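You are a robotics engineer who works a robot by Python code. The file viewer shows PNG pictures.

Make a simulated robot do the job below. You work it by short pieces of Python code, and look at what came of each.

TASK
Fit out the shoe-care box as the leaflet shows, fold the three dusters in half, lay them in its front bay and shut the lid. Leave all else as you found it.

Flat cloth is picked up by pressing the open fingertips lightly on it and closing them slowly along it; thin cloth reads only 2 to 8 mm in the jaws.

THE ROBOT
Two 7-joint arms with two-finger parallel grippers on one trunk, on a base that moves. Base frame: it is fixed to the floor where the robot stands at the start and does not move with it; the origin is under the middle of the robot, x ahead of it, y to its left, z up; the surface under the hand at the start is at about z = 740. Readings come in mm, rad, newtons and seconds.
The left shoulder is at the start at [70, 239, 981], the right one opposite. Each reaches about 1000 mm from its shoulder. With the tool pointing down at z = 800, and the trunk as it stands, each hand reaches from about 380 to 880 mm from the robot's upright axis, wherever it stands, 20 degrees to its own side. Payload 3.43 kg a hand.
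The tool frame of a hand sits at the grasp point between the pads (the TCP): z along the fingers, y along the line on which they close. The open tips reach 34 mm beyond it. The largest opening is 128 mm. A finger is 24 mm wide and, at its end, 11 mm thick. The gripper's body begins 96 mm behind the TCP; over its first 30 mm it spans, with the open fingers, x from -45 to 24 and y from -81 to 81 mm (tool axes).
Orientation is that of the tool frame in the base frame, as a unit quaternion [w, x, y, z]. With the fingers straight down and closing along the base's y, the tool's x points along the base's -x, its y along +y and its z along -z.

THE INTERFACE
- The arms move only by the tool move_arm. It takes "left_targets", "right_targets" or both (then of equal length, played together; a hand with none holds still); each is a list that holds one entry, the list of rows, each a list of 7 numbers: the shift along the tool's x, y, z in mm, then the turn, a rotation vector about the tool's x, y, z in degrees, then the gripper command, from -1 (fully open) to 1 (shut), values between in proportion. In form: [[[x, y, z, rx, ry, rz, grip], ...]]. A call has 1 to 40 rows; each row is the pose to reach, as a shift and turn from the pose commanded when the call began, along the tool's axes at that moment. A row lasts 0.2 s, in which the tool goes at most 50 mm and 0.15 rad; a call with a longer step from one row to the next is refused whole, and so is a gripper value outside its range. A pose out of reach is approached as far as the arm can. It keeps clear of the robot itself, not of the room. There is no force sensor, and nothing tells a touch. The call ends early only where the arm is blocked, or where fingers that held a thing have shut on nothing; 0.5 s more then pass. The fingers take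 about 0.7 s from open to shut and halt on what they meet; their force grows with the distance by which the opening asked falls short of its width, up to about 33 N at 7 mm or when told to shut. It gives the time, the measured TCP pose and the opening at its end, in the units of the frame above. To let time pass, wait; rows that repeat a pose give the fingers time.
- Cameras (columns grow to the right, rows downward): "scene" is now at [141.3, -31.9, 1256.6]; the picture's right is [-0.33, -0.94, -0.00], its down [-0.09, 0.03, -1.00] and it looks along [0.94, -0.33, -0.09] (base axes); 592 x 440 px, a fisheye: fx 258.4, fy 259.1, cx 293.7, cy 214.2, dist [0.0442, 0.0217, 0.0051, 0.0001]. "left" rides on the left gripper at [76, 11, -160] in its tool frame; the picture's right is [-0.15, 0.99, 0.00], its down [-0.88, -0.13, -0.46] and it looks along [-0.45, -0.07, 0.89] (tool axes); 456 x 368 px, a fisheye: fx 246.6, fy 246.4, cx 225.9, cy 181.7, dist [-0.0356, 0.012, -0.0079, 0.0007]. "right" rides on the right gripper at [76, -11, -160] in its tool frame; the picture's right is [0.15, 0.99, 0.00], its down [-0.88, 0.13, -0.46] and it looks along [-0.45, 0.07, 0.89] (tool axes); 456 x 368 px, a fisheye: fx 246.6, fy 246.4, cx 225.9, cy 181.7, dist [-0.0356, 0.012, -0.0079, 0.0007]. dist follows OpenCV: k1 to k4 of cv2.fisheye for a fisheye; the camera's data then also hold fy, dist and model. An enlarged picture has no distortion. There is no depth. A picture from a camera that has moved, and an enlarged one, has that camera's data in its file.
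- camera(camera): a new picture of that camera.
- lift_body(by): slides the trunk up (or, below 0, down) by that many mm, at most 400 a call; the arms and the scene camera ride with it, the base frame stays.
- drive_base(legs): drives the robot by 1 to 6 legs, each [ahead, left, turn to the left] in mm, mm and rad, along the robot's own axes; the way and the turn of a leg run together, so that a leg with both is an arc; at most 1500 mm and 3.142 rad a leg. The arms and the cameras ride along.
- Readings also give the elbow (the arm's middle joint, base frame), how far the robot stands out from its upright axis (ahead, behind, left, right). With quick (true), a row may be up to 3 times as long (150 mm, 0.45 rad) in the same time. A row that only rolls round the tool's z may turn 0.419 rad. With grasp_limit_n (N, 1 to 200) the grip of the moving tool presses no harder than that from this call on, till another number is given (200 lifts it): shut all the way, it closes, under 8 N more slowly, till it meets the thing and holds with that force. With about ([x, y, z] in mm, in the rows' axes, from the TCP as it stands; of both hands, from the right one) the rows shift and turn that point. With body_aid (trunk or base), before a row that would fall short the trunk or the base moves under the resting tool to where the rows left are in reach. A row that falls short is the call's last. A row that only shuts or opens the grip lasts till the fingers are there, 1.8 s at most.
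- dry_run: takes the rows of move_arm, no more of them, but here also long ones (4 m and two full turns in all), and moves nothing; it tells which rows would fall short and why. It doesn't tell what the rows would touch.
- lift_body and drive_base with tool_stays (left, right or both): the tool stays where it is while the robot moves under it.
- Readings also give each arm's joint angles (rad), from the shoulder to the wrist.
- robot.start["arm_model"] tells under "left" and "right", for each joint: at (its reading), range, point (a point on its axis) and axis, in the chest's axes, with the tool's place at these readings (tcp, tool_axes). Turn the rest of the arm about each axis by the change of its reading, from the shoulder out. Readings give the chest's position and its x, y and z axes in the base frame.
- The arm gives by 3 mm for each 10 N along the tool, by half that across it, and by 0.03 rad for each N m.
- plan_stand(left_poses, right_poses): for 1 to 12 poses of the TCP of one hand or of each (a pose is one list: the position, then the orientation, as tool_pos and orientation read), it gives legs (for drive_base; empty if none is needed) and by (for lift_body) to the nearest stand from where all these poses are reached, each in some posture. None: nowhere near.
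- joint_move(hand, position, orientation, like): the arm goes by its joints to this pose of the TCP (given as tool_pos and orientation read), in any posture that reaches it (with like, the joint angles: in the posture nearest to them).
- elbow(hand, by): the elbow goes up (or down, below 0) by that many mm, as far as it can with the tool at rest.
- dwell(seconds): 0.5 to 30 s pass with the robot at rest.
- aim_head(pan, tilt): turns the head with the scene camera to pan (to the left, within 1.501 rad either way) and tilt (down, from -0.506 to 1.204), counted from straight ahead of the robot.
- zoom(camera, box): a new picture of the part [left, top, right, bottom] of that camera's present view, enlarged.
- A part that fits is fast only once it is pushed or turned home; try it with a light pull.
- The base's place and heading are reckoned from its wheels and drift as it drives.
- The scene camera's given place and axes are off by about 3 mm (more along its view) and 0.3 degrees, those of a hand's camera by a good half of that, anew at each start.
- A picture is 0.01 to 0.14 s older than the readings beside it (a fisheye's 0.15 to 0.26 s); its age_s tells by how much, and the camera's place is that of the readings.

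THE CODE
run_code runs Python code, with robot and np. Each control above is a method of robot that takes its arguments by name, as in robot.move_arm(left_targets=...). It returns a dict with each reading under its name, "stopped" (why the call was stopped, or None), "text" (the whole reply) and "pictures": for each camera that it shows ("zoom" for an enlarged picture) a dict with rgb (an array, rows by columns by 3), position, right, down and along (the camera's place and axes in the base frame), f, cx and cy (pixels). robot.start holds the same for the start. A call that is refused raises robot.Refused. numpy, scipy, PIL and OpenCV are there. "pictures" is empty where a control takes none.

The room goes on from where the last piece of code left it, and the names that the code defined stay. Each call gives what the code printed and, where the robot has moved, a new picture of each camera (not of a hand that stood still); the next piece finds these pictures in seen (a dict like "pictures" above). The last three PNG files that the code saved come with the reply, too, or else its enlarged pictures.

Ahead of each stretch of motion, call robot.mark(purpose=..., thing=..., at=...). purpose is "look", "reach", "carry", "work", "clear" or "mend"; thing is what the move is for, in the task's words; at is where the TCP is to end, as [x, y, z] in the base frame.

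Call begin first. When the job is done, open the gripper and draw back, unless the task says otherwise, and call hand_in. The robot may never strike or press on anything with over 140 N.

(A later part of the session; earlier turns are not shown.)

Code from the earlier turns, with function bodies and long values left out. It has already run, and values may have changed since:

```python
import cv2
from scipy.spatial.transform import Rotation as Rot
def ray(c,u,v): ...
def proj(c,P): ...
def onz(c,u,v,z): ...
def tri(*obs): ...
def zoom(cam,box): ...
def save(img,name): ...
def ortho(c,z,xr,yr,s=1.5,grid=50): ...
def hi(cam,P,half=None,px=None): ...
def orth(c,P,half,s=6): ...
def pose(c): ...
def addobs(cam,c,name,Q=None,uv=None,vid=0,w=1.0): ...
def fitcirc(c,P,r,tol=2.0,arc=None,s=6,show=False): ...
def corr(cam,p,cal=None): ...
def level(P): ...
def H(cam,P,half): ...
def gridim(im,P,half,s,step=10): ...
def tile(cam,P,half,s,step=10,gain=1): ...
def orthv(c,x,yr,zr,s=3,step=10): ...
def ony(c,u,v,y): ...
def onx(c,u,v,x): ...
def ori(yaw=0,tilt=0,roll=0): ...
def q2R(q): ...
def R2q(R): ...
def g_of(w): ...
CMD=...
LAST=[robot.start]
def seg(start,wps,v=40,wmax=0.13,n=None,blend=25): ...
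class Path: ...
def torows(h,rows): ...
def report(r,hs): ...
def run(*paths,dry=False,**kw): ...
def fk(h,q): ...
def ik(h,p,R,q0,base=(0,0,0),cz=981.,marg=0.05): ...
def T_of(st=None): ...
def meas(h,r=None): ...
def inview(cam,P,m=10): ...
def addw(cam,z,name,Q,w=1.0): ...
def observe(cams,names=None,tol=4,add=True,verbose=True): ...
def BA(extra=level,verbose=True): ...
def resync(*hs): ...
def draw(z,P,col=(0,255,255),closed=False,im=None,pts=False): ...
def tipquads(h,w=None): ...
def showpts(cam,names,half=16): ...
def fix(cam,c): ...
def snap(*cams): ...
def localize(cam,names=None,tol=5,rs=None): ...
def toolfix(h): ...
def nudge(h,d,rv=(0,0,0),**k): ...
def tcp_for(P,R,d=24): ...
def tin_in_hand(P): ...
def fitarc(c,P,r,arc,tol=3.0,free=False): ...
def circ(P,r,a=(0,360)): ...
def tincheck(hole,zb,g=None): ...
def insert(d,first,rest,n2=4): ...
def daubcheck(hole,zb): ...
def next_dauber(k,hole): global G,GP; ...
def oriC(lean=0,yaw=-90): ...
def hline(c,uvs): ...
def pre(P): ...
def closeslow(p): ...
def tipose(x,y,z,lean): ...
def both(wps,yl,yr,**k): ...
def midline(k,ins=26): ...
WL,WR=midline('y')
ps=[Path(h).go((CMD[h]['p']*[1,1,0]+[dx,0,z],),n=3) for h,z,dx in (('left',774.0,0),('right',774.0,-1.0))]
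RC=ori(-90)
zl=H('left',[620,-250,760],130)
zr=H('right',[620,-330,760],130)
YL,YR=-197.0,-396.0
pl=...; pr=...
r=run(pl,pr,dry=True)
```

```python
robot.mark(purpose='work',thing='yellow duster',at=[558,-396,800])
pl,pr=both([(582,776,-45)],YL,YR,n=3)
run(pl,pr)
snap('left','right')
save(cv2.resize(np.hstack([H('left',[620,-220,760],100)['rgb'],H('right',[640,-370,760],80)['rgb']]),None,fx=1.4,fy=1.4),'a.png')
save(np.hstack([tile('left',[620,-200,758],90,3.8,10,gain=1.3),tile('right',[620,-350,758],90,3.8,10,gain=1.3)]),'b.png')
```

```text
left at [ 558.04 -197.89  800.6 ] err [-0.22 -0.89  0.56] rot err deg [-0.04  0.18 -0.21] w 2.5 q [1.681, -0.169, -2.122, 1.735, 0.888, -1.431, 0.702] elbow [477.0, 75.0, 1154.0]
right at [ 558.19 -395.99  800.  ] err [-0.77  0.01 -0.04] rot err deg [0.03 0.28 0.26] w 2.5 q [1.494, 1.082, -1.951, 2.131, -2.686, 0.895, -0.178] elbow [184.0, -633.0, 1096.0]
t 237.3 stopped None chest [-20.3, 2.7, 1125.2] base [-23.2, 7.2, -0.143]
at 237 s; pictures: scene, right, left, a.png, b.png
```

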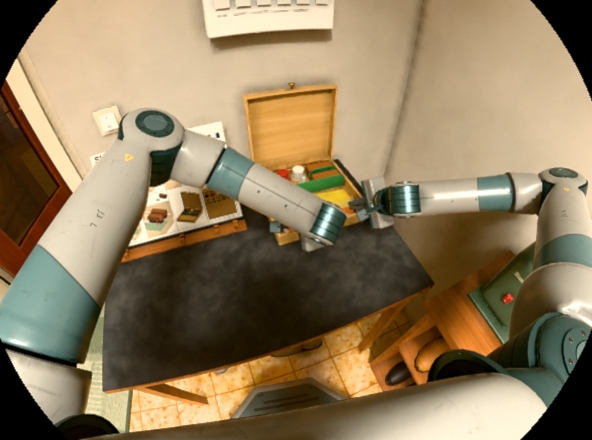

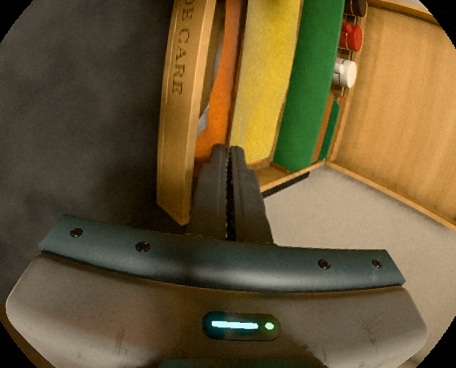

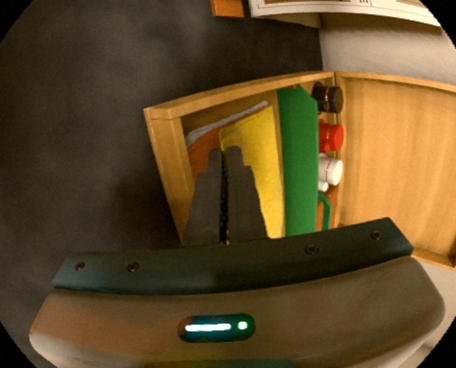

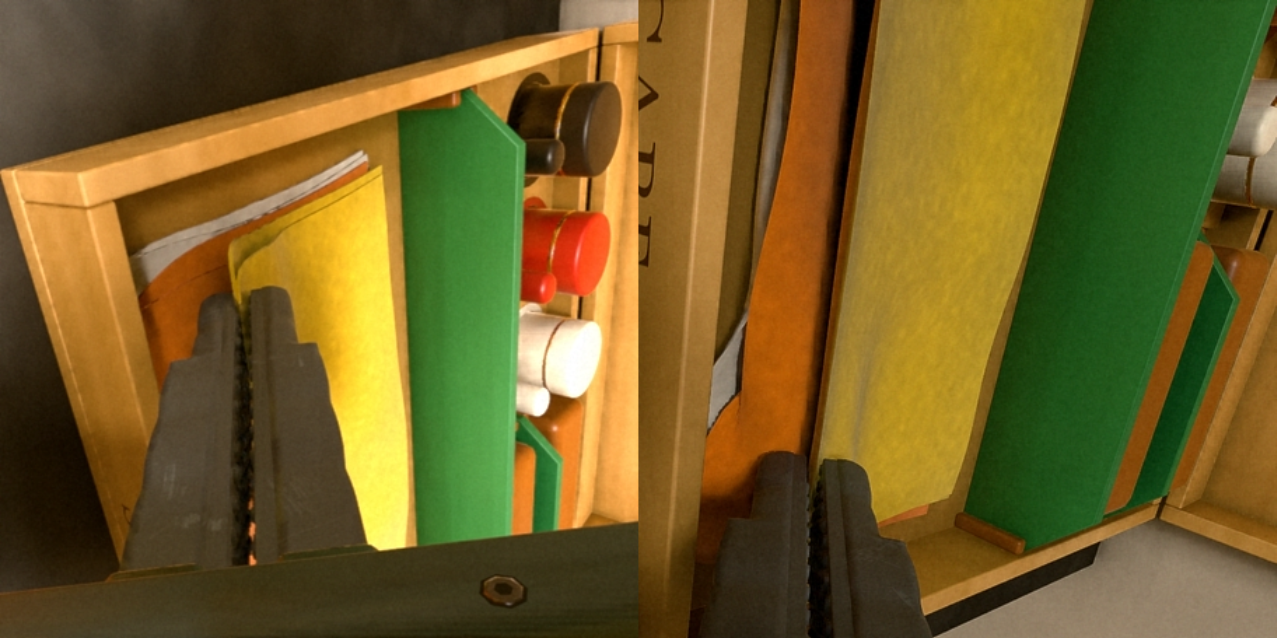

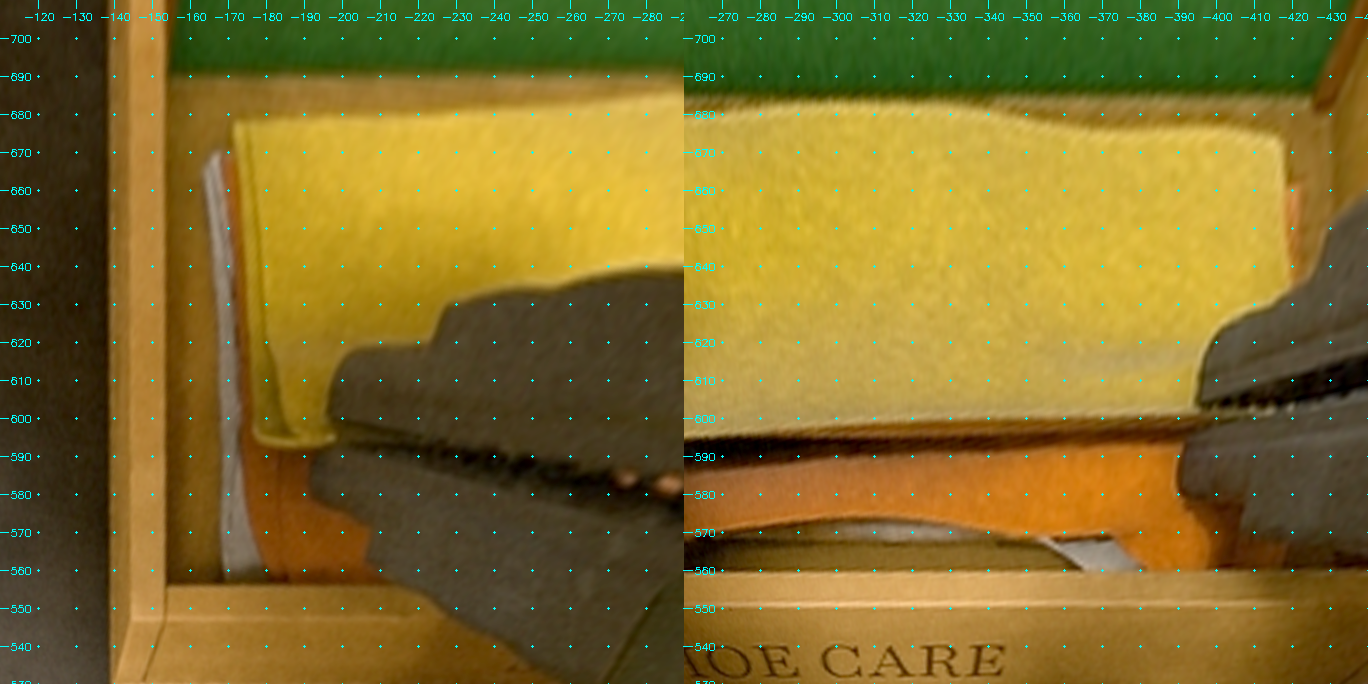

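```python
robot.mark(purpose='clear',thing='yellow duster',at=[530,-395,860])
ps=[]
for h in ('left','right'):
    c=CMD[h]; p=Path(h); p.go((c['p']+[1.0,0,2],None,14),n=1).hold(1)
    w=[(c['p']-c['R'].apply([0,0,28])+[2,0,4],),(c['p']-c['R'].apply([0,0,45])+[4,0,30],)]
    p.go(*w,v=18,blend=8); ps.append(p)
ps[0].go(([490,-60,905],oriC(-25),40),([450,170,960],ori(-75,20),60),n=12)
ps[1].go(([520,-380,930],oriC(-18),30),n=8)
run(*ps)
snap()
save(H('scene',[620,-294,765],165)['rgb'],'a.png')
save(cv2.resize(np.hstack([H('left',[620,-290,760],170)['rgb'],H('right',[620,-320,760],140)['rgb']]),None,fx=1.5,fy=1.5),'c.png')
save(np.hstack([tile('scene',[620,-294,765],160,2.2,20,gain=1.2),tile('right',[620,-294,765],160,2.2,20,gain=1.2)]),'b.png')
```

```text
left at [450.3 170.4 959.4] err [ 0.3  0.4 -0.6] rot err deg [-0.18 -0.19 -0.14] w 59.6 q [1.941, 1.131, -1.815, 2.398, 1.71, -1.166, 0.084] elbow [330.0, 575.0, 1194.0]
right at [ 518.62 -380.02  930.4 ] err [-1.38 -0.02  0.4 ] rot err deg [-0.09 -0.14 -0.03] w 29.7 q [1.913, 1.004, -1.925, 2.075, -1.703, 1.236, -0.623] elbow [205.0, -617.0, 1200.0]
t 242.7 stopped None chest [-20.6, 5.3, 1124.8] base [-23.2, 7.2, -0.143]
at 243 s; pictures: scene, right, left, a.png, c.png, b.png
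```

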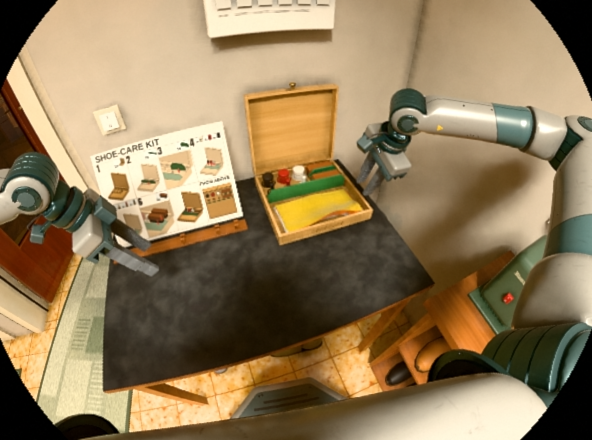

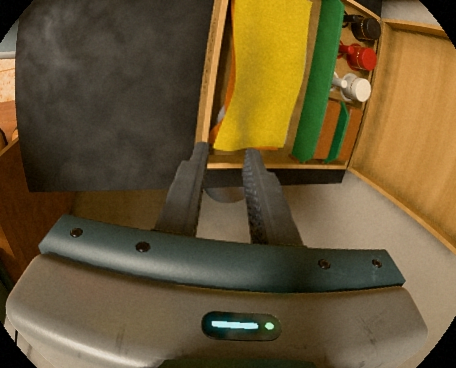

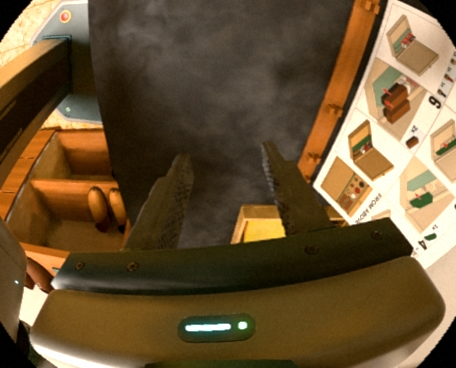

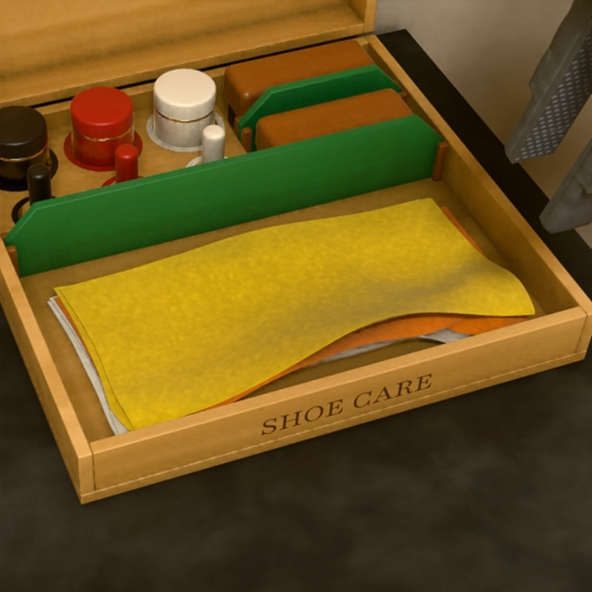

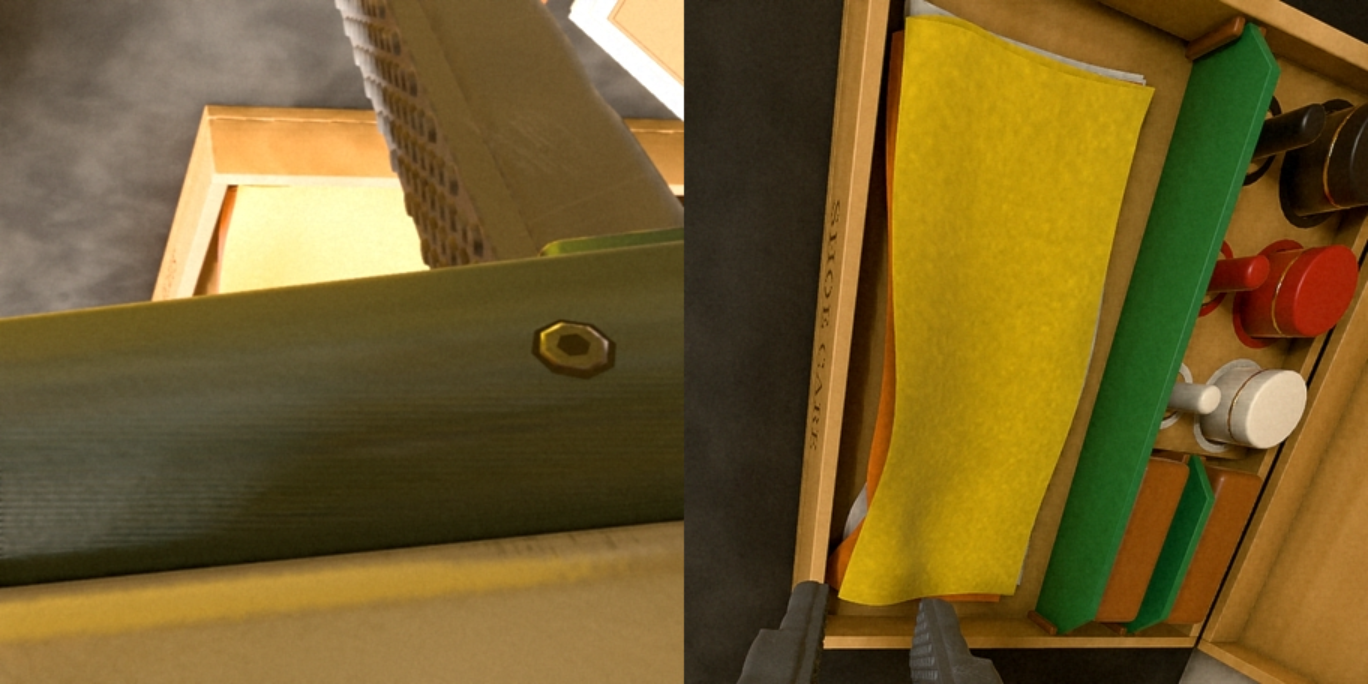

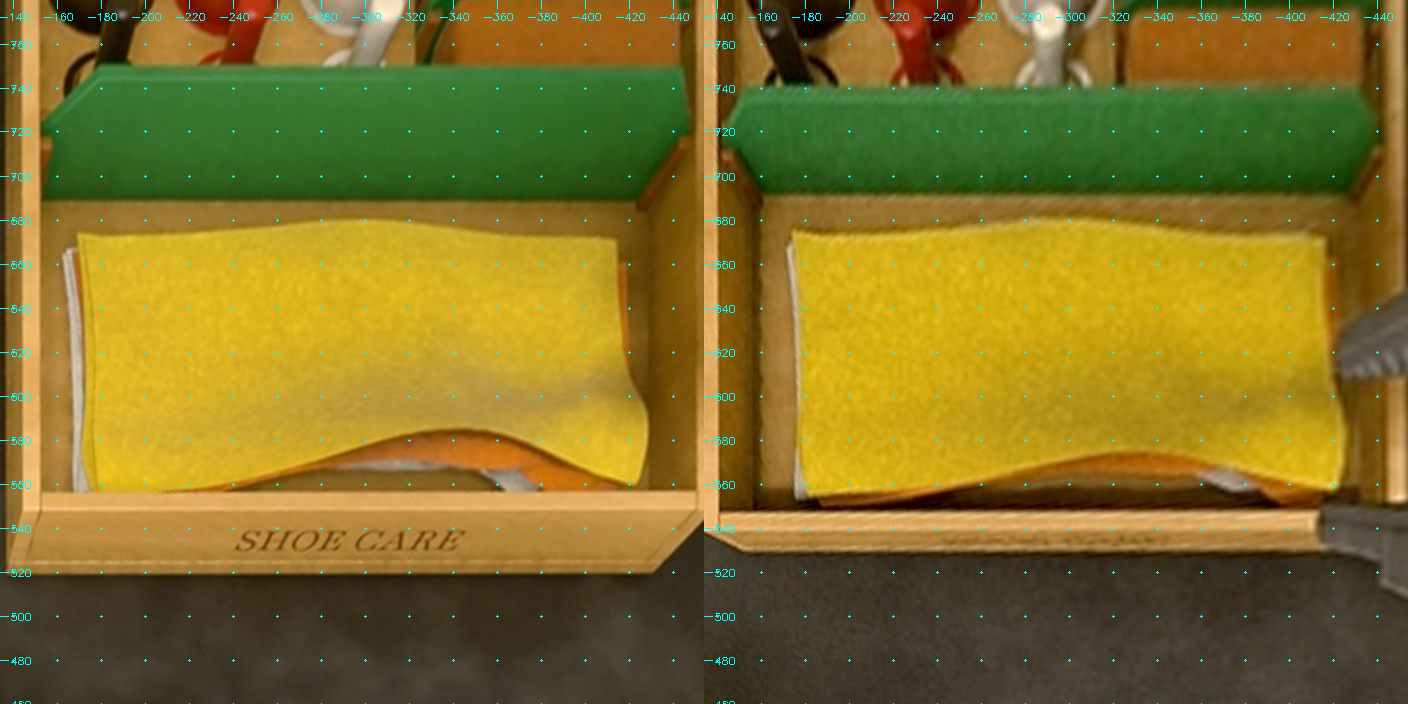

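```python
robot.mark(purpose='work',thing='dusters',at=[563,-325,797])
RV=ori(0,0)
tp=lambda x,z:(tcp_for([x+1.2,-326,z],RV,34),RV,48)
p=Path('right').go(([575,-335,875],ori(-12,0),48),tp(586,803),wmax=0.14).go(tp(580,792),tp(573,779),tp(564,763.5),v=11,blend=4)
r=run(p,dry=True)
if 'every row' in r['text']: run(p)
snap('right','scene')
save(H('scene',[600,-320,765],120)['rgb'],'a.png')
save(cv2.resize(H('right',[600,-320,760],120)['rgb'],None,fx=1.5,fy=1.5),'c.png')
```

```text
20 rows: every row is in reach
right at [ 563.91 -325.9   797.5 ] err [-1.29  0.1   0.  ] rot err deg [-0.23  0.23  0.01] w 47.6 q [1.669, 0.689, -1.967, 1.686, -1.536, 1.232, -2.309] elbow [322.0, -537.0, 1147.0]
t 247.4 stopped None chest [-19.9, 5.7, 1125.7] base [-23.2, 7.2, -0.143]
at 247 s; pictures: scene, right, a.png, c.png
```

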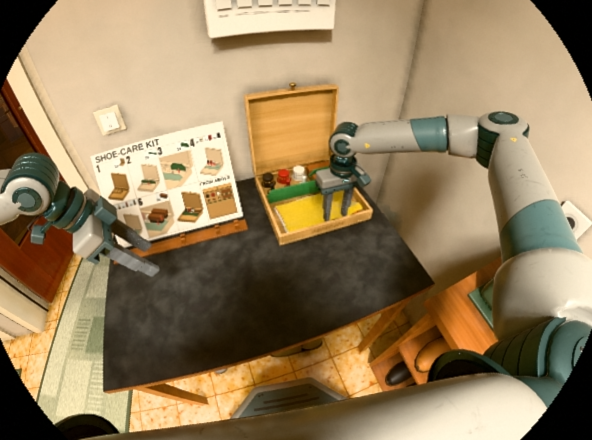

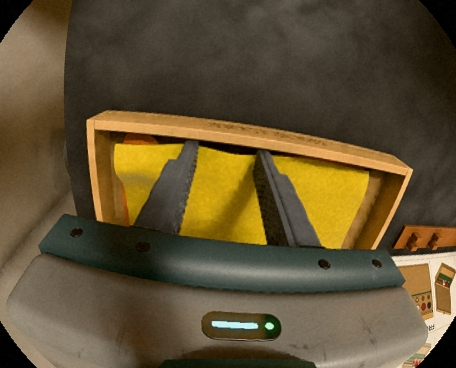

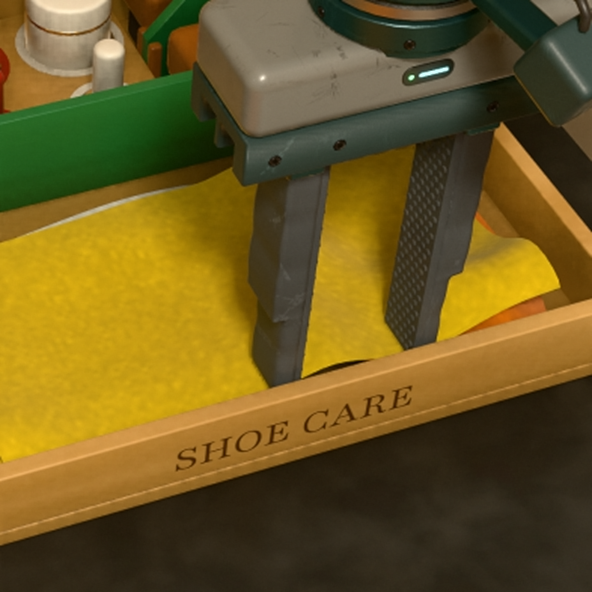

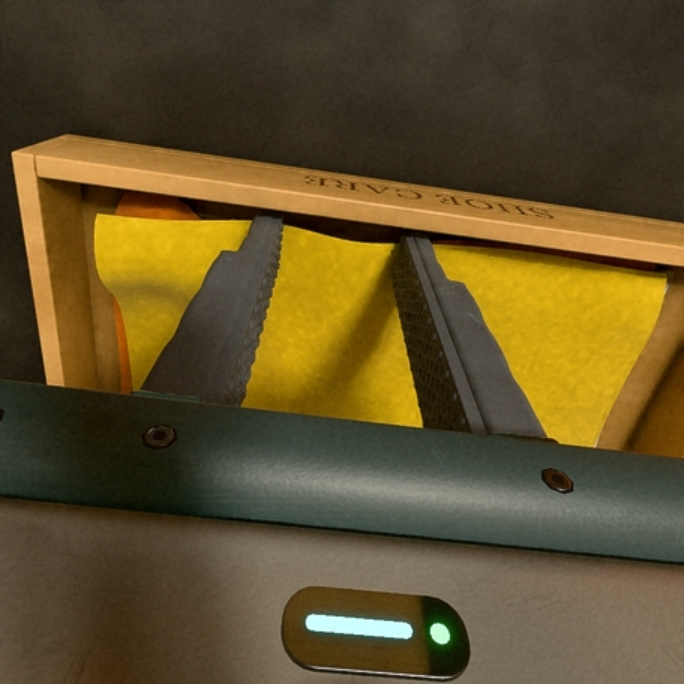

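```python
c=CMD['right']['p'].copy()
run(Path('right').go((c+[-0.5,0,-3.5],),n=2))
robot.mark(purpose='reach',thing='lid knob',at=[828,-294,1080])
run(Path('right').go((c+[0,0,45],),([575,-305,930],ori(0,22),44),wmax=0.14))
snap('right','scene')
save(H('scene',[620,-294,765],165)['rgb'],'a.png')
save(cv2.resize(H('right',[620,-294,760],165)['rgb'],None,fx=1.7,fy=1.7),'c.png')
save(np.hstack([tile('scene',[620,-294,762],160,2.2,20,gain=1.2),tile('right',[620,-294,762],160,2.2,20,gain=1.2)]),'b.png')
```

```text
right at [ 563.51 -325.9   794.2 ] err [-1.19  0.1   0.2 ] rot err deg [-0.23  0.23  0.01] w 47.6 q [1.663, 0.689, -1.969, 1.686, -1.539, 1.229, -2.307] elbow [322.0, -537.0, 1146.0]
t 248.3 stopped None chest [-20.0, 5.7, 1125.7] base [-23.2, 7.2, -0.143]
right at [ 573.65 -304.92  930.1 ] err [-1.35  0.08  0.1 ] rot err deg [ 0.    0.32 -0.1 ] w 44.6 q [1.868, 0.799, -1.901, 2.0, -1.777, 1.196, -2.033] elbow [277.0, -568.0, 1210.0]
t 250.0 stopped None chest [-20.2, 5.6, 1125.6] base [-23.2, 7.2, -0.143]
at 250 s; pictures: scene, right, a.png, c.png, b.png
```

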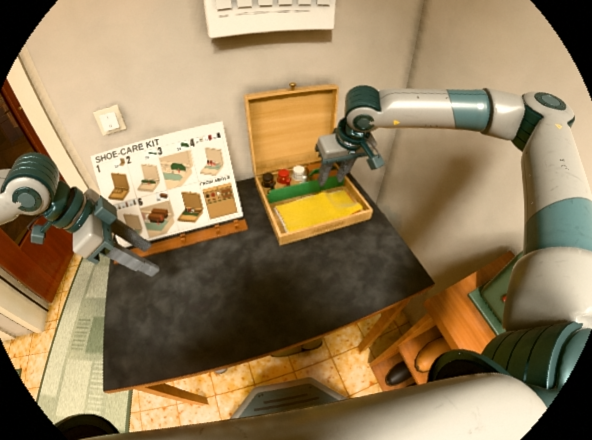

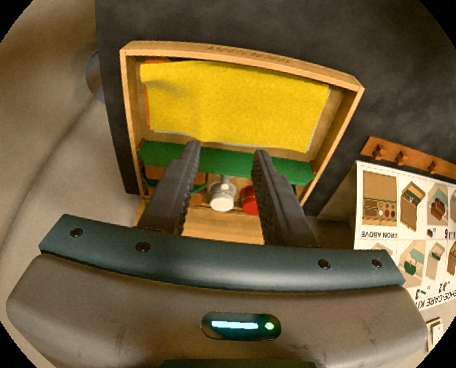

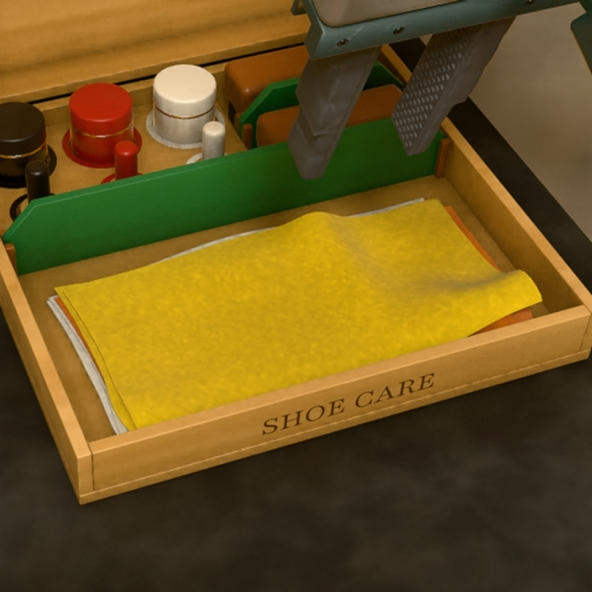

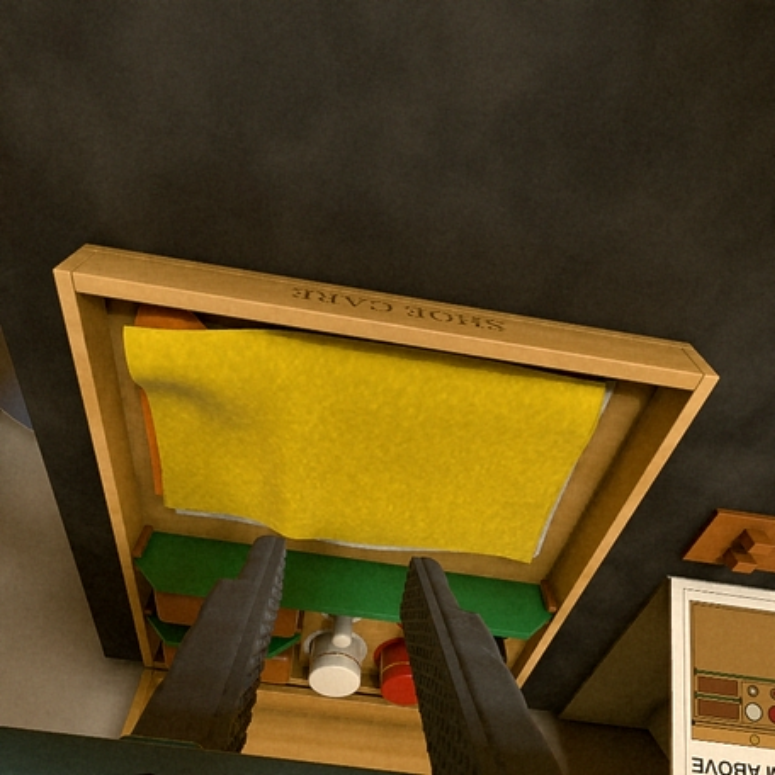

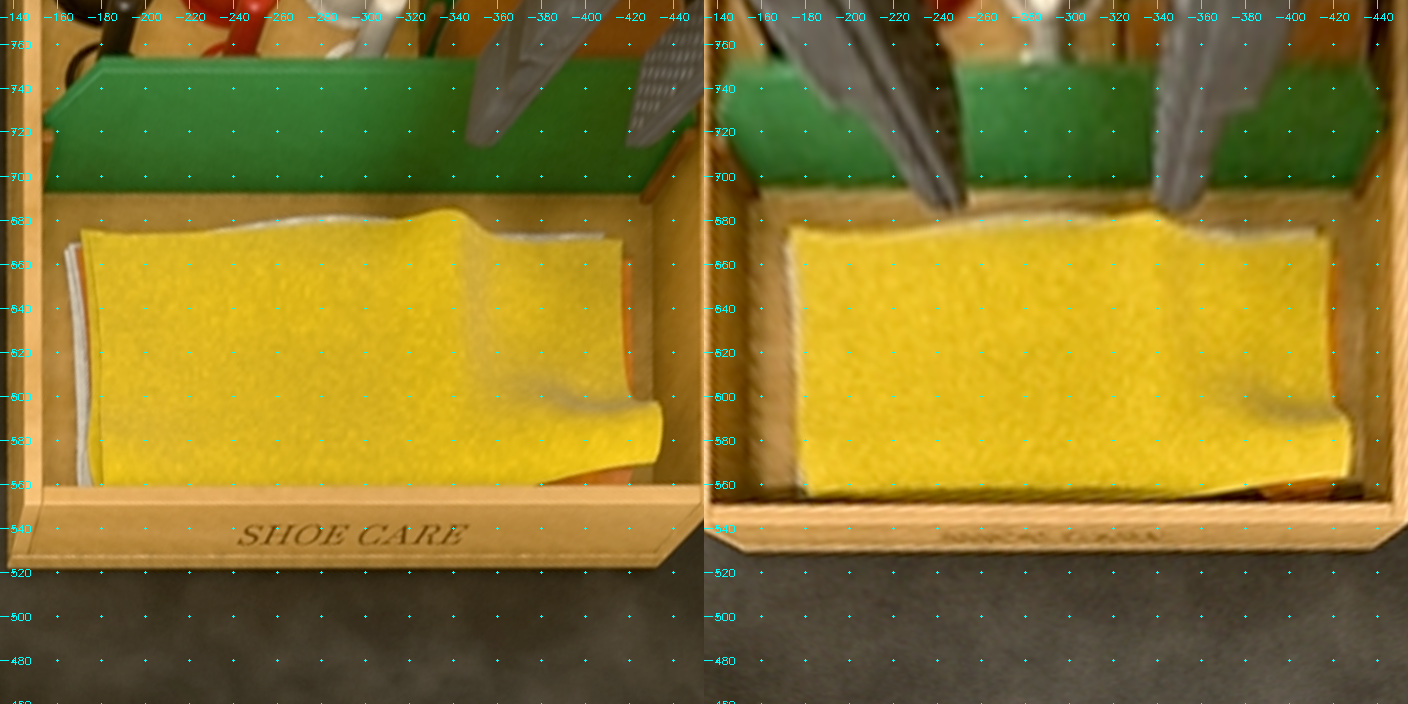

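```python
zk=H('scene',[850,-294,1076],30); save(orthv(zk,850,(-324,-264),(1046,1106),10),'a.png')
HG=np.array([823.5,-294,782.])
RK=ori(0,92.7); K=np.array([850.,-294,1084.])
G=tcp_for(K,RK,24)
def lidpose(a,G=G,RK=RK):
    Q=Rot.from_euler('y',-a,degrees=True); return HG+Q.apply(G-HG),Q*RK
p=Path('right').go(([680,-296,1040],ori(0,60),44),(G+[-95,0,0],RK,44),(G+[-50,0,0],),wmax=0.14)
r=run(p,dry=True)
p2=Path('right'); p2.rows=list(p.rows); p2.cur=p.cur; p2.go((G,)).go(*[lidpose(a) for a in np.linspace(5,92.7,14)],blend=0)
run(p2,dry=True)
q=np.array(LAST[0]['right_joint angles'])
for P,R,w in p2.rows[::2]:
    q,e=ik('right',P,R,q,(-23,7,-.143),1125); print(round(e),q,(Rot.from_euler('z',-.143).apply(fk('right',q)[2])+[-21,3,1125])[3].round())
```

```text
12 rows: right hand would fall short: row 8, 9, 10, 11, 12 (row 8: joint 5 at its end (1 is at the shoulder); short by 4.0 mm and 0.035 rad; another posture of the arm reaches the last pose; with body_aid the robot looks for a place from which the rows are in reach)
30 rows: right hand would fall short: row 8, 9, 10, 11, 12, 13, 14, 15, 16, 17, 18, 19, 20, 21, 22, 23, 24, 25, 26, 27, 28, 29, 30 (row 8: joint 5 at its end (1 is at the shoulder); short by 4.0 mm and 0.035 rad; the last pose is in reach with the trunk moved by -150.0 mm; with body_aid the robot looks for a place from which the rows are in reach)
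0 [ 1.86  0.8  -1.9   1.99 -1.81  1.17 -2.03] [ 277. -569. 1209.]
0 [ 1.86  0.81 -1.86  2.03 -2.06  1.12 -1.91] [ 272. -573. 1209.]
0 [ 1.82  0.82 -1.81  2.03 -2.36  1.07 -1.79] [ 275. -573. 1199.]
0 [ 1.72  0.82 -1.75  2.03 -2.73  1.05 -1.65] [ 280. -574. 1170.]
34 [ 0.71  0.28 -0.2   1.97 -2.81  1.12 -2.95] [ 286. -396.  834.]
40 [ 0.74  0.29 -0.25  1.81 -2.81  0.85 -2.95] [ 294. -400.  844.]
40 [ 0.78  0.29 -0.28  1.72 -2.81  0.8  -2.95] [ 306. -399.  856.]
38 [ 0.85  0.27 -0.32  1.57 -2.81  0.71 -2.95] [ 327. -394.  877.]
48 [ 0.72  0.3  -0.28  1.7  -2.81  0.58 -2.95] [ 288. -403.  840.]
63 [ 0.52  0.34 -0.23  1.83 -2.81  0.27 -2.95] [ 219. -409.  789.]
78 [ 0.34  0.35 -0.21  1.82 -2.81 -0.15 -2.95] [ 156. -405.  756.]
89 [ 0.24  0.32 -0.23  1.67 -2.81 -0.64 -2.95] [ 122. -389.  738.]
92 [ 0.26  0.25 -0.29  1.35 -2.81 -1.2  -2.95] [ 137. -358.  732.]
72 [ 0.53  0.08 -0.35  0.59 -2.81 -1.96 -2.95] [ 248. -302.  773.]
76 [ 0.42  0.07 -0.3   0.72 -2.81 -1.96 -2.95] [ 210. -292.  749.]
at 250 s; pictures: scene, a.png
```

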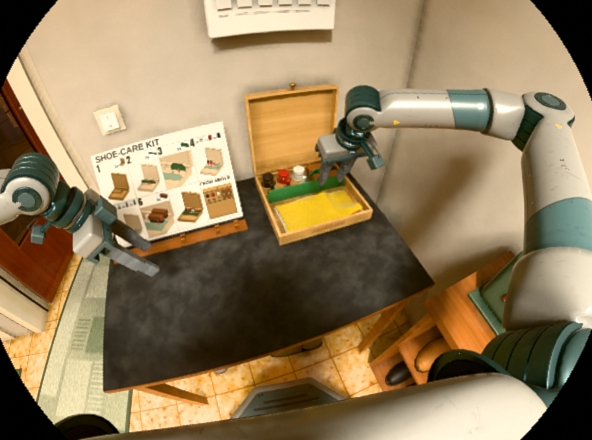

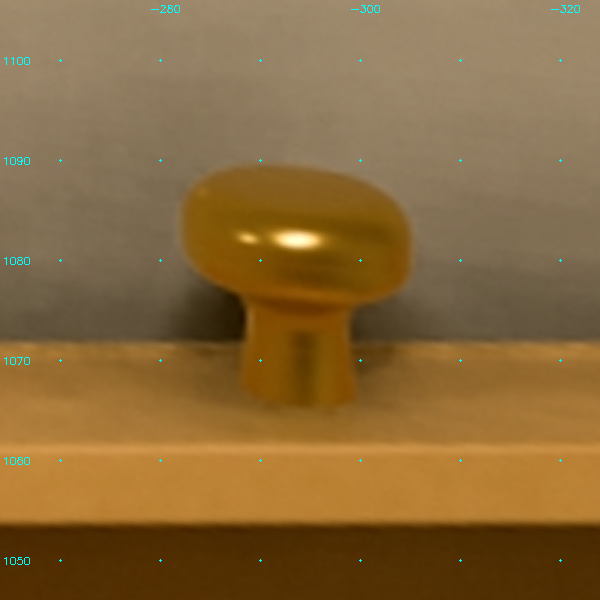

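```python
K=np.array([850.,-293.8,1082.3]); HG=np.array([823.5,-294,782.])
def lidpose(a,t0=50,t1=42,K=None,off=np.array([0.5,0,27.5])):
    K=KK if K is None else K
    P=HG+Rot.from_euler('y',-a,degrees=True).apply(K-HG); R=ori(0,t0+(t1-t0)*a/92.7); return P-R.apply(off),R
KK=K
G,RK=lidpose(0)
for t1 in (42,48):
    p=Path('right').go(([700,-296,1075],ori(0,42),44),(G-RK.apply([0,0,20])+[-40,0,12],RK,44),wmax=0.14).go((G,)).go(*[lidpose(a,50,t1) for a in np.linspace(5,92.7,14)],blend=0)
    run(p,dry=True)
    q=np.array(LAST[0]['right_joint angles'])
    for P,R,w in p.rows[::3]+p.rows[-1:]:
        q,e=ik('right',P,R,q,(-23,7,-.143),1125,0.02); print(round(e),P.round(),q,(Rot.from_euler('z',-.143).apply(fk('right',q)[2])+[-21,3,1125])[3].round())
```

```text
27 rows: every row is in reach
0 [ 583. -304.  939.] [ 1.87  0.79 -1.9   1.97 -1.78  1.18 -2.05] [ 279. -567. 1212.]
0 [ 654. -299. 1022.] [ 1.93  0.74 -1.84  1.85 -1.84  1.14 -2.08] [ 289. -550. 1238.]
0 [ 736. -295. 1100.] [ 1.96  0.65 -1.8   1.64 -1.91  1.05 -2.15] [ 311. -521. 1256.]
0 [ 781. -294. 1122.] [ 1.94  0.58 -1.78  1.49 -1.93  0.98 -2.2 ] [ 329. -500. 1257.]
0 [ 829. -294. 1100.] [ 1.88  0.5  -1.78  1.3  -1.9   0.92 -2.3 ] [ 357. -470. 1238.]
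0 [ 744. -294. 1096.] [ 1.93  0.65 -1.79  1.65 -1.98  1.02 -2.11] [ 313. -522. 1248.]
0 [ 636. -294. 1052.] [ 1.94  0.81 -1.81  2.04 -2.1   1.13 -1.89] [ 266. -571. 1234.]
0 [ 554. -294.  969.] [ 1.82  0.91 -1.86  2.3  -2.29  1.21 -1.7 ] [ 243. -598. 1190.]
0 [ 510. -294.  862.] [ 1.6   0.93 -1.94  2.38 -2.58  1.23 -1.57] [ 242. -605. 1125.]
0 [ 504. -294.  815.] [ 1.51  0.92 -1.97  2.35 -2.69  1.21 -1.54] [ 245. -601. 1097.]
27 rows: every row is in reach
0 [ 583. -304.  939.] [ 1.87  0.79 -1.9   1.97 -1.78  1.18 -2.05] [ 279. -567. 1212.]
0 [ 654. -299. 1022.] [ 1.93  0.74 -1.84  1.85 -1.84  1.14 -2.08] [ 289. -550. 1238.]
0 [ 736. -295. 1100.] [ 1.96  0.65 -1.8   1.64 -1.91  1.05 -2.15] [ 311. -521. 1256.]
0 [ 781. -294. 1122.] [ 1.94  0.58 -1.78  1.49 -1.93  0.98 -2.2 ] [ 329. -500. 1257.]
0 [ 829. -294. 1100.] [ 1.88  0.5  -1.78  1.3  -1.9   0.92 -2.3 ] [ 357. -470. 1238.]
0 [ 743. -294. 1095.] [ 1.93  0.66 -1.79  1.67 -2.01  1.02 -2.09] [ 312. -524. 1246.]
0 [ 635. -294. 1051.] [ 1.91  0.82 -1.8   2.07 -2.17  1.14 -1.85] [ 264. -575. 1226.]
0 [ 553. -294.  968.] [ 1.78  0.93 -1.85  2.34 -2.41  1.23 -1.66] [ 240. -602. 1178.]
0 [ 508. -294.  860.] [ 1.54  0.95 -1.93  2.42 -2.75  1.26 -1.52] [ 235. -608. 1107.]
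0 [ 502. -294.  813.] [ 1.05  0.97 -1.49  2.38 -2.84  1.32 -1.75] [ 196. -608.  997.]
at 250 s; pictures: scene
```

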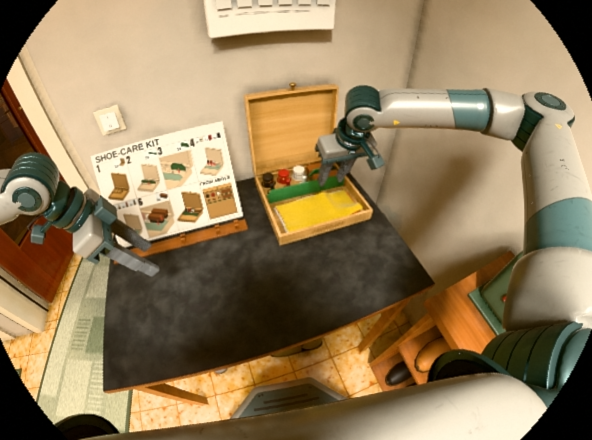

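```python
robot.mark(purpose='reach',thing='lid knob',at=G.tolist())
PRE=G-RK.apply([0,0,30])+[1.2,0,0]
run(Path('right').go(([700,-296,1065],ori(0,42),44),(PRE+[-30,0,4],RK,44),(PRE,),wmax=0.14,blend=18))
snap('right','scene')
zr=H('right',K,40); zs_=H('scene',K,40)
im=None
for q in tipquads('right'): im=draw(zr,q,closed=True,im=im)
im=draw(zr,circ(K,11),(255,0,0),im=im)
save(cv2.resize(im,None,fx=1.8,fy=1.8),'a.png')
im=draw(zs_,circ(K,11),(255,0,0))
for q in tipquads('right'): im=draw(zs_,q,closed=True,im=im)
save(im,'b.png')
```

```text
right at [ 806.57 -293.23 1120.1 ] err [-0.9   0.57  0.46] rot err deg [-0.05  0.1   0.  ] w 44.6 q [1.916, 0.545, -1.759, 1.405, -1.915, 0.976, -2.257] elbow [343.0, -485.0, 1251.0]
t 252.6 stopped None chest [-19.9, 5.8, 1126.5] base [-23.2, 7.2, -0.143]
at 253 s; pictures: scene, right, a.png, b.png
```

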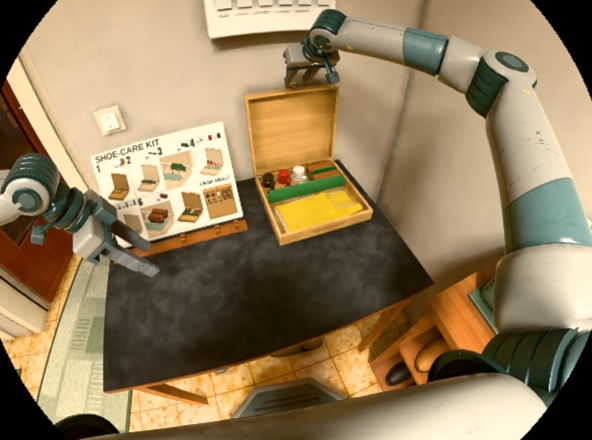

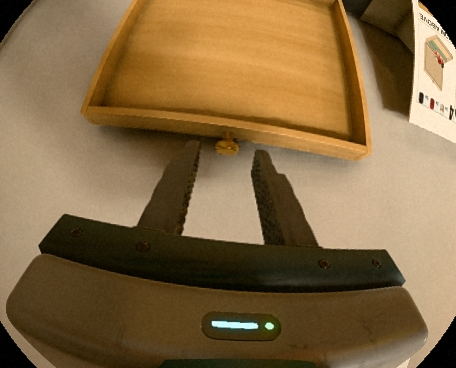

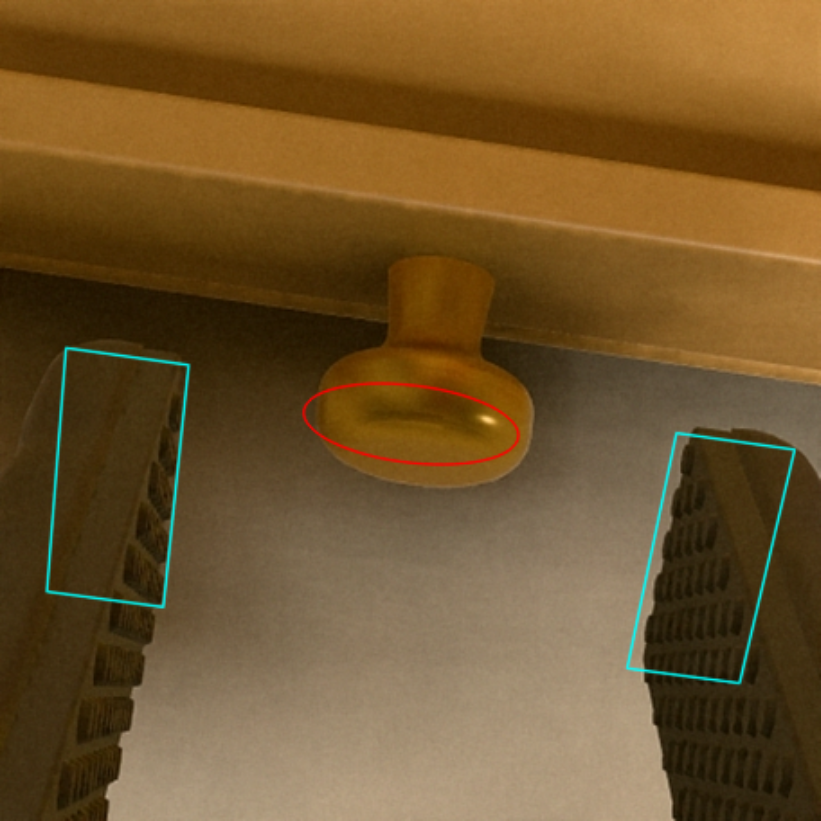

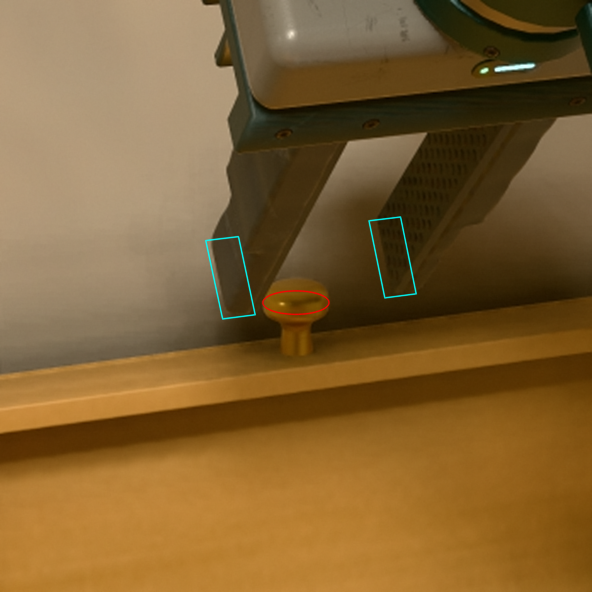

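```python
print('knob by hand cam',onx(zr,426/1.8,414/1.8,850),'lid corner',onx(zr,410/1.8,204/1.8,835.6))
DOFF=np.array([0.9,0.9,-0.9])   # command minus true, at this posture
run(Path('right').go((G+DOFF,RK,36),n=4).grip(13))
w=LAST[0]['right_width']; print('w',w)
snap('right'); save(cv2.resize(H('right',K,40)['rgb'],None,fx=1.5,fy=1.5),'a.png')
if 17<w<24:
    robot.mark(purpose='work',thing='lid',at=lidpose(92.7)[0].tolist())
    run(Path('right').go(*[(lidpose(a)[0]+DOFF,lidpose(a)[1]) for a in np.linspace(2,40,20)],blend=0,v=24))
    snap('right','scene'); Kp=HG+Rot.from_euler('y',-40,degrees=True).apply(K-HG)
    save(cv2.resize(H('right',Kp,40)['rgb'],None,fx=1.5,fy=1.5),'b.png')
    z=H('scene',[730,-294,880],230); im=None
    for a,b_ in (([536.2,-141.3,780.6],[536.7,-447,780.6]),([536.2,-141.3,780.6],[822.4,-140.8,780.6])): im=draw(z,[a,b_],im=im)
    save(im,'c.png')
```

```text
knob by hand cam [ 850.   -292.3  1080.89] lid corner [ 835.6  -297.07 1065.17]
right at [ 829.27 -292.58 1099.9 ] err [-0.88  0.32  0.44] rot err deg [-0.05  0.2   0.  ] w 21.4 q [1.874, 0.504, -1.763, 1.321, -1.918, 0.935, -2.29] elbow [356.0, -471.0, 1238.0]
t 254.3 stopped None chest [-19.7, 5.9, 1126.5] base [-23.2, 7.2, -0.143]
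w 21.4
right at [ 630.17 -293.22 1047.9 ] err [-1.88 -0.32  0.45] rot err deg [ 0.11 -0.12 -0.06] w 21.4 q [1.951, 0.817, -1.826, 2.07, -2.108, 1.141, -1.859] elbow [264.0, -571.0, 1237.0]
t 257.1 stopped None chest [-20.6, 5.4, 1126.6] base [-23.2, 7.2, -0.143]
at 257 s; pictures: scene, right, a.png, b.png, c.png
```

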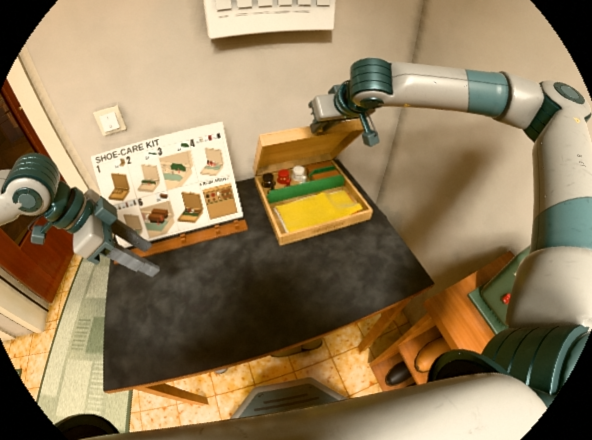

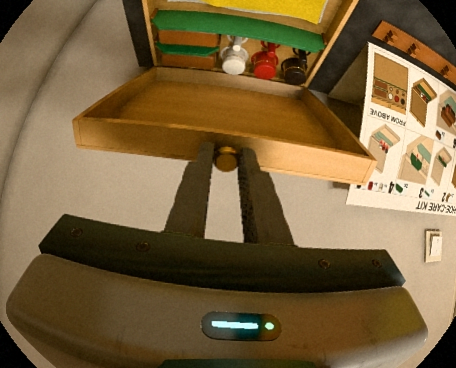

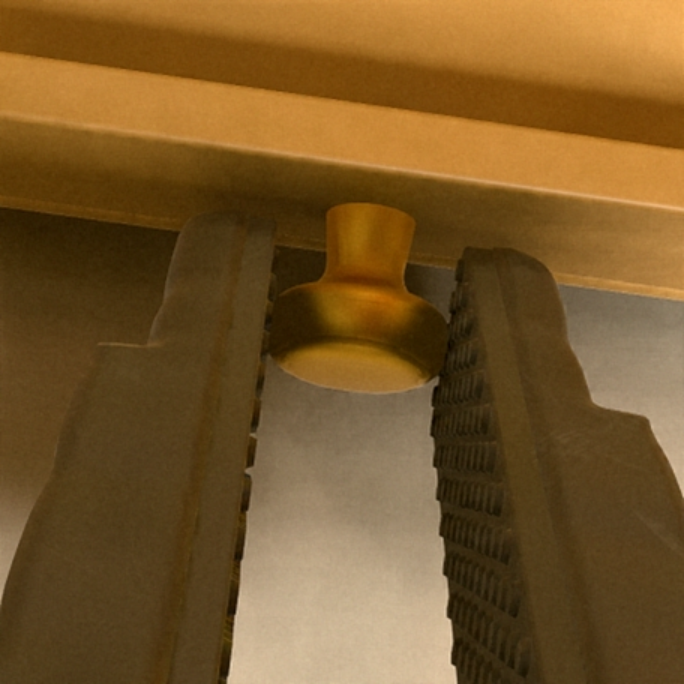

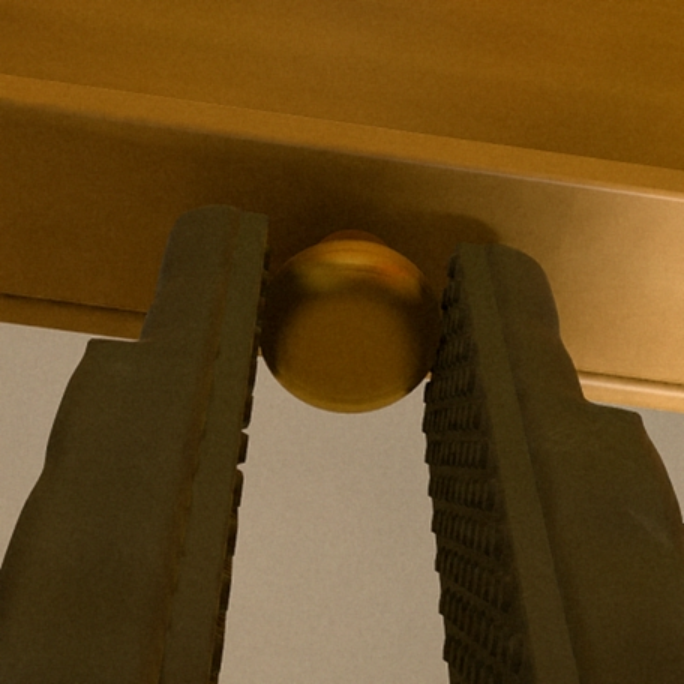

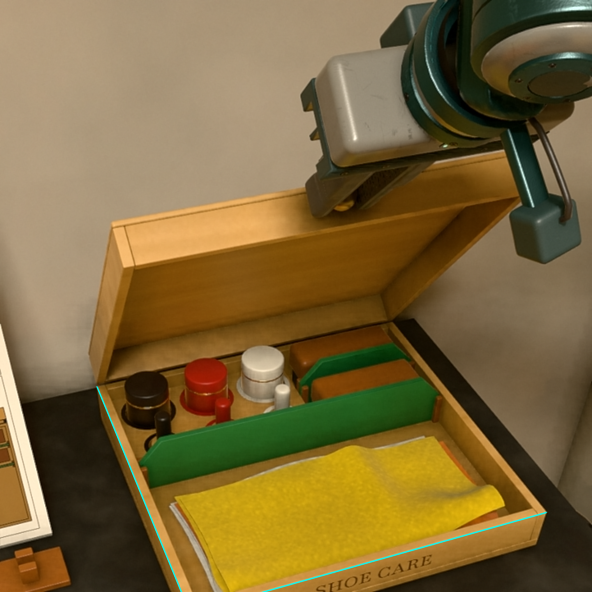

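```python
D2=DOFF+[0.5,0,0]
run(Path('right').go(*[(lidpose(a)[0]+D2,lidpose(a)[1]) for a in np.linspace(42,90,25)],blend=0,v=22))
snap('right','scene'); Kp=HG+Rot.from_euler('y',-90,degrees=True).apply(K-HG)
save(cv2.resize(H('right',Kp,40)['rgb'],None,fx=1.5,fy=1.5),'b.png')
z=H('scene',[640,-294,790],220); im=None
for a,b_ in (([536.2,-141.3,780.6],[536.7,-447,780.6]),([536.2,-141.3,780.6],[822.4,-140.8,780.6])): im=draw(z,[a,b_],im=im)
save(im,'c.png')
```

```text
right at [ 504.47 -293.3   827.8 ] err [-2.02 -0.4  -0.5 ] rot err deg [-0.11  0.14 -0.14] w 21.4 q [1.564, 0.913, -1.995, 2.379, -2.67, 1.229, -1.518] elbow [248.0, -599.0, 1110.0]
t 260.3 stopped None chest [-20.6, 5.3, 1125.1] base [-23.1, 7.2, -0.143]
at 260 s; pictures: scene, right, b.png, c.png
```

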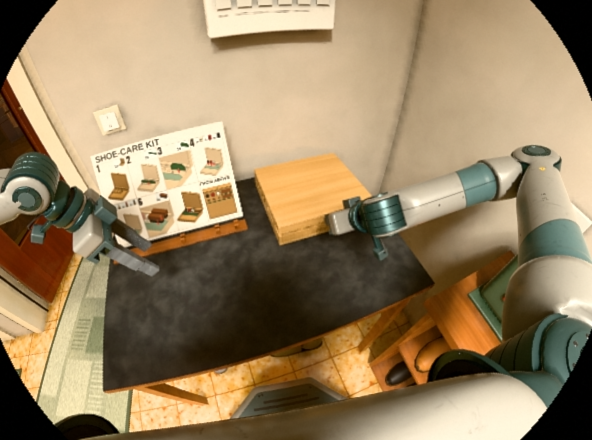

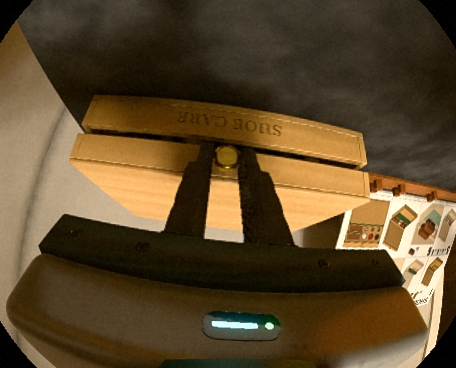

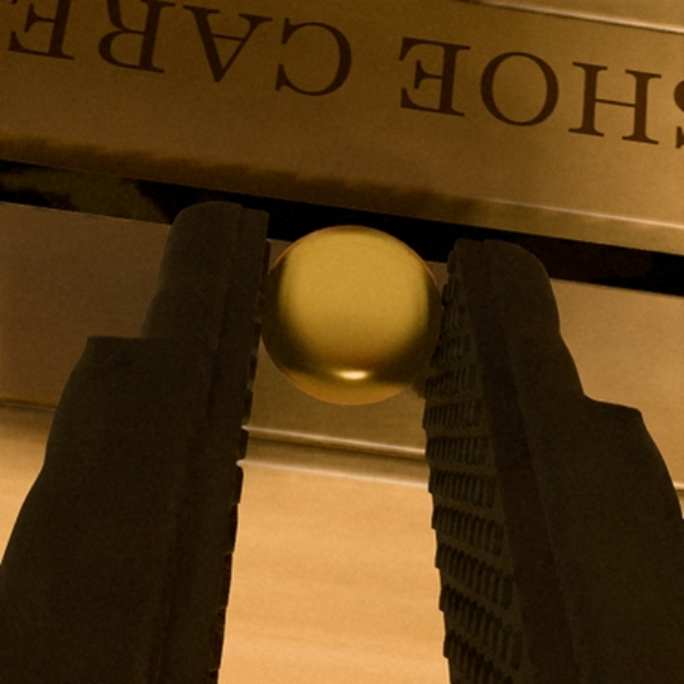

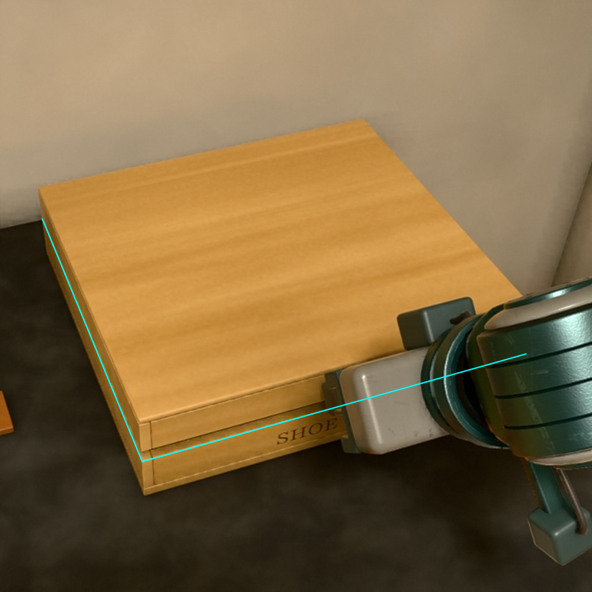

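```python
a=orthv(H('right',[536,-200,785],70),536,(-260,-130),(735,830),6); save(a,'a.png')
m0=meas('right')
run(Path('right').go((lidpose(92.6)[0]+D2,lidpose(92.6)[1]),n=5))
print(meas('right')[0]-m0[0])
snap('right','scene')
save(np.hstack([orthv(H('right',[536,-200,785],70),536,(-260,-130),(735,830),6),orthv(H('right',[536,-390,785],70),536.5,(-460,-330),(735,830),6)]),'b.png')
```

```text
right at [ 503.77 -293.2   819.4 ] err [-1.9  -0.3   4.68] rot err deg [-0.26 -0.44 -0.08] w 21.4 q [1.539, 0.911, -1.998, 2.368, -2.7, 1.225, -1.511] elbow [249.0, -598.0, 1103.0]
t 261.5 stopped None chest [-22.1, 5.8, 1125.4] base [-23.2, 7.2, -0.143]
[-0.7  0.1 -8.4]
at 261 s; pictures: scene, right, a.png, b.png
```

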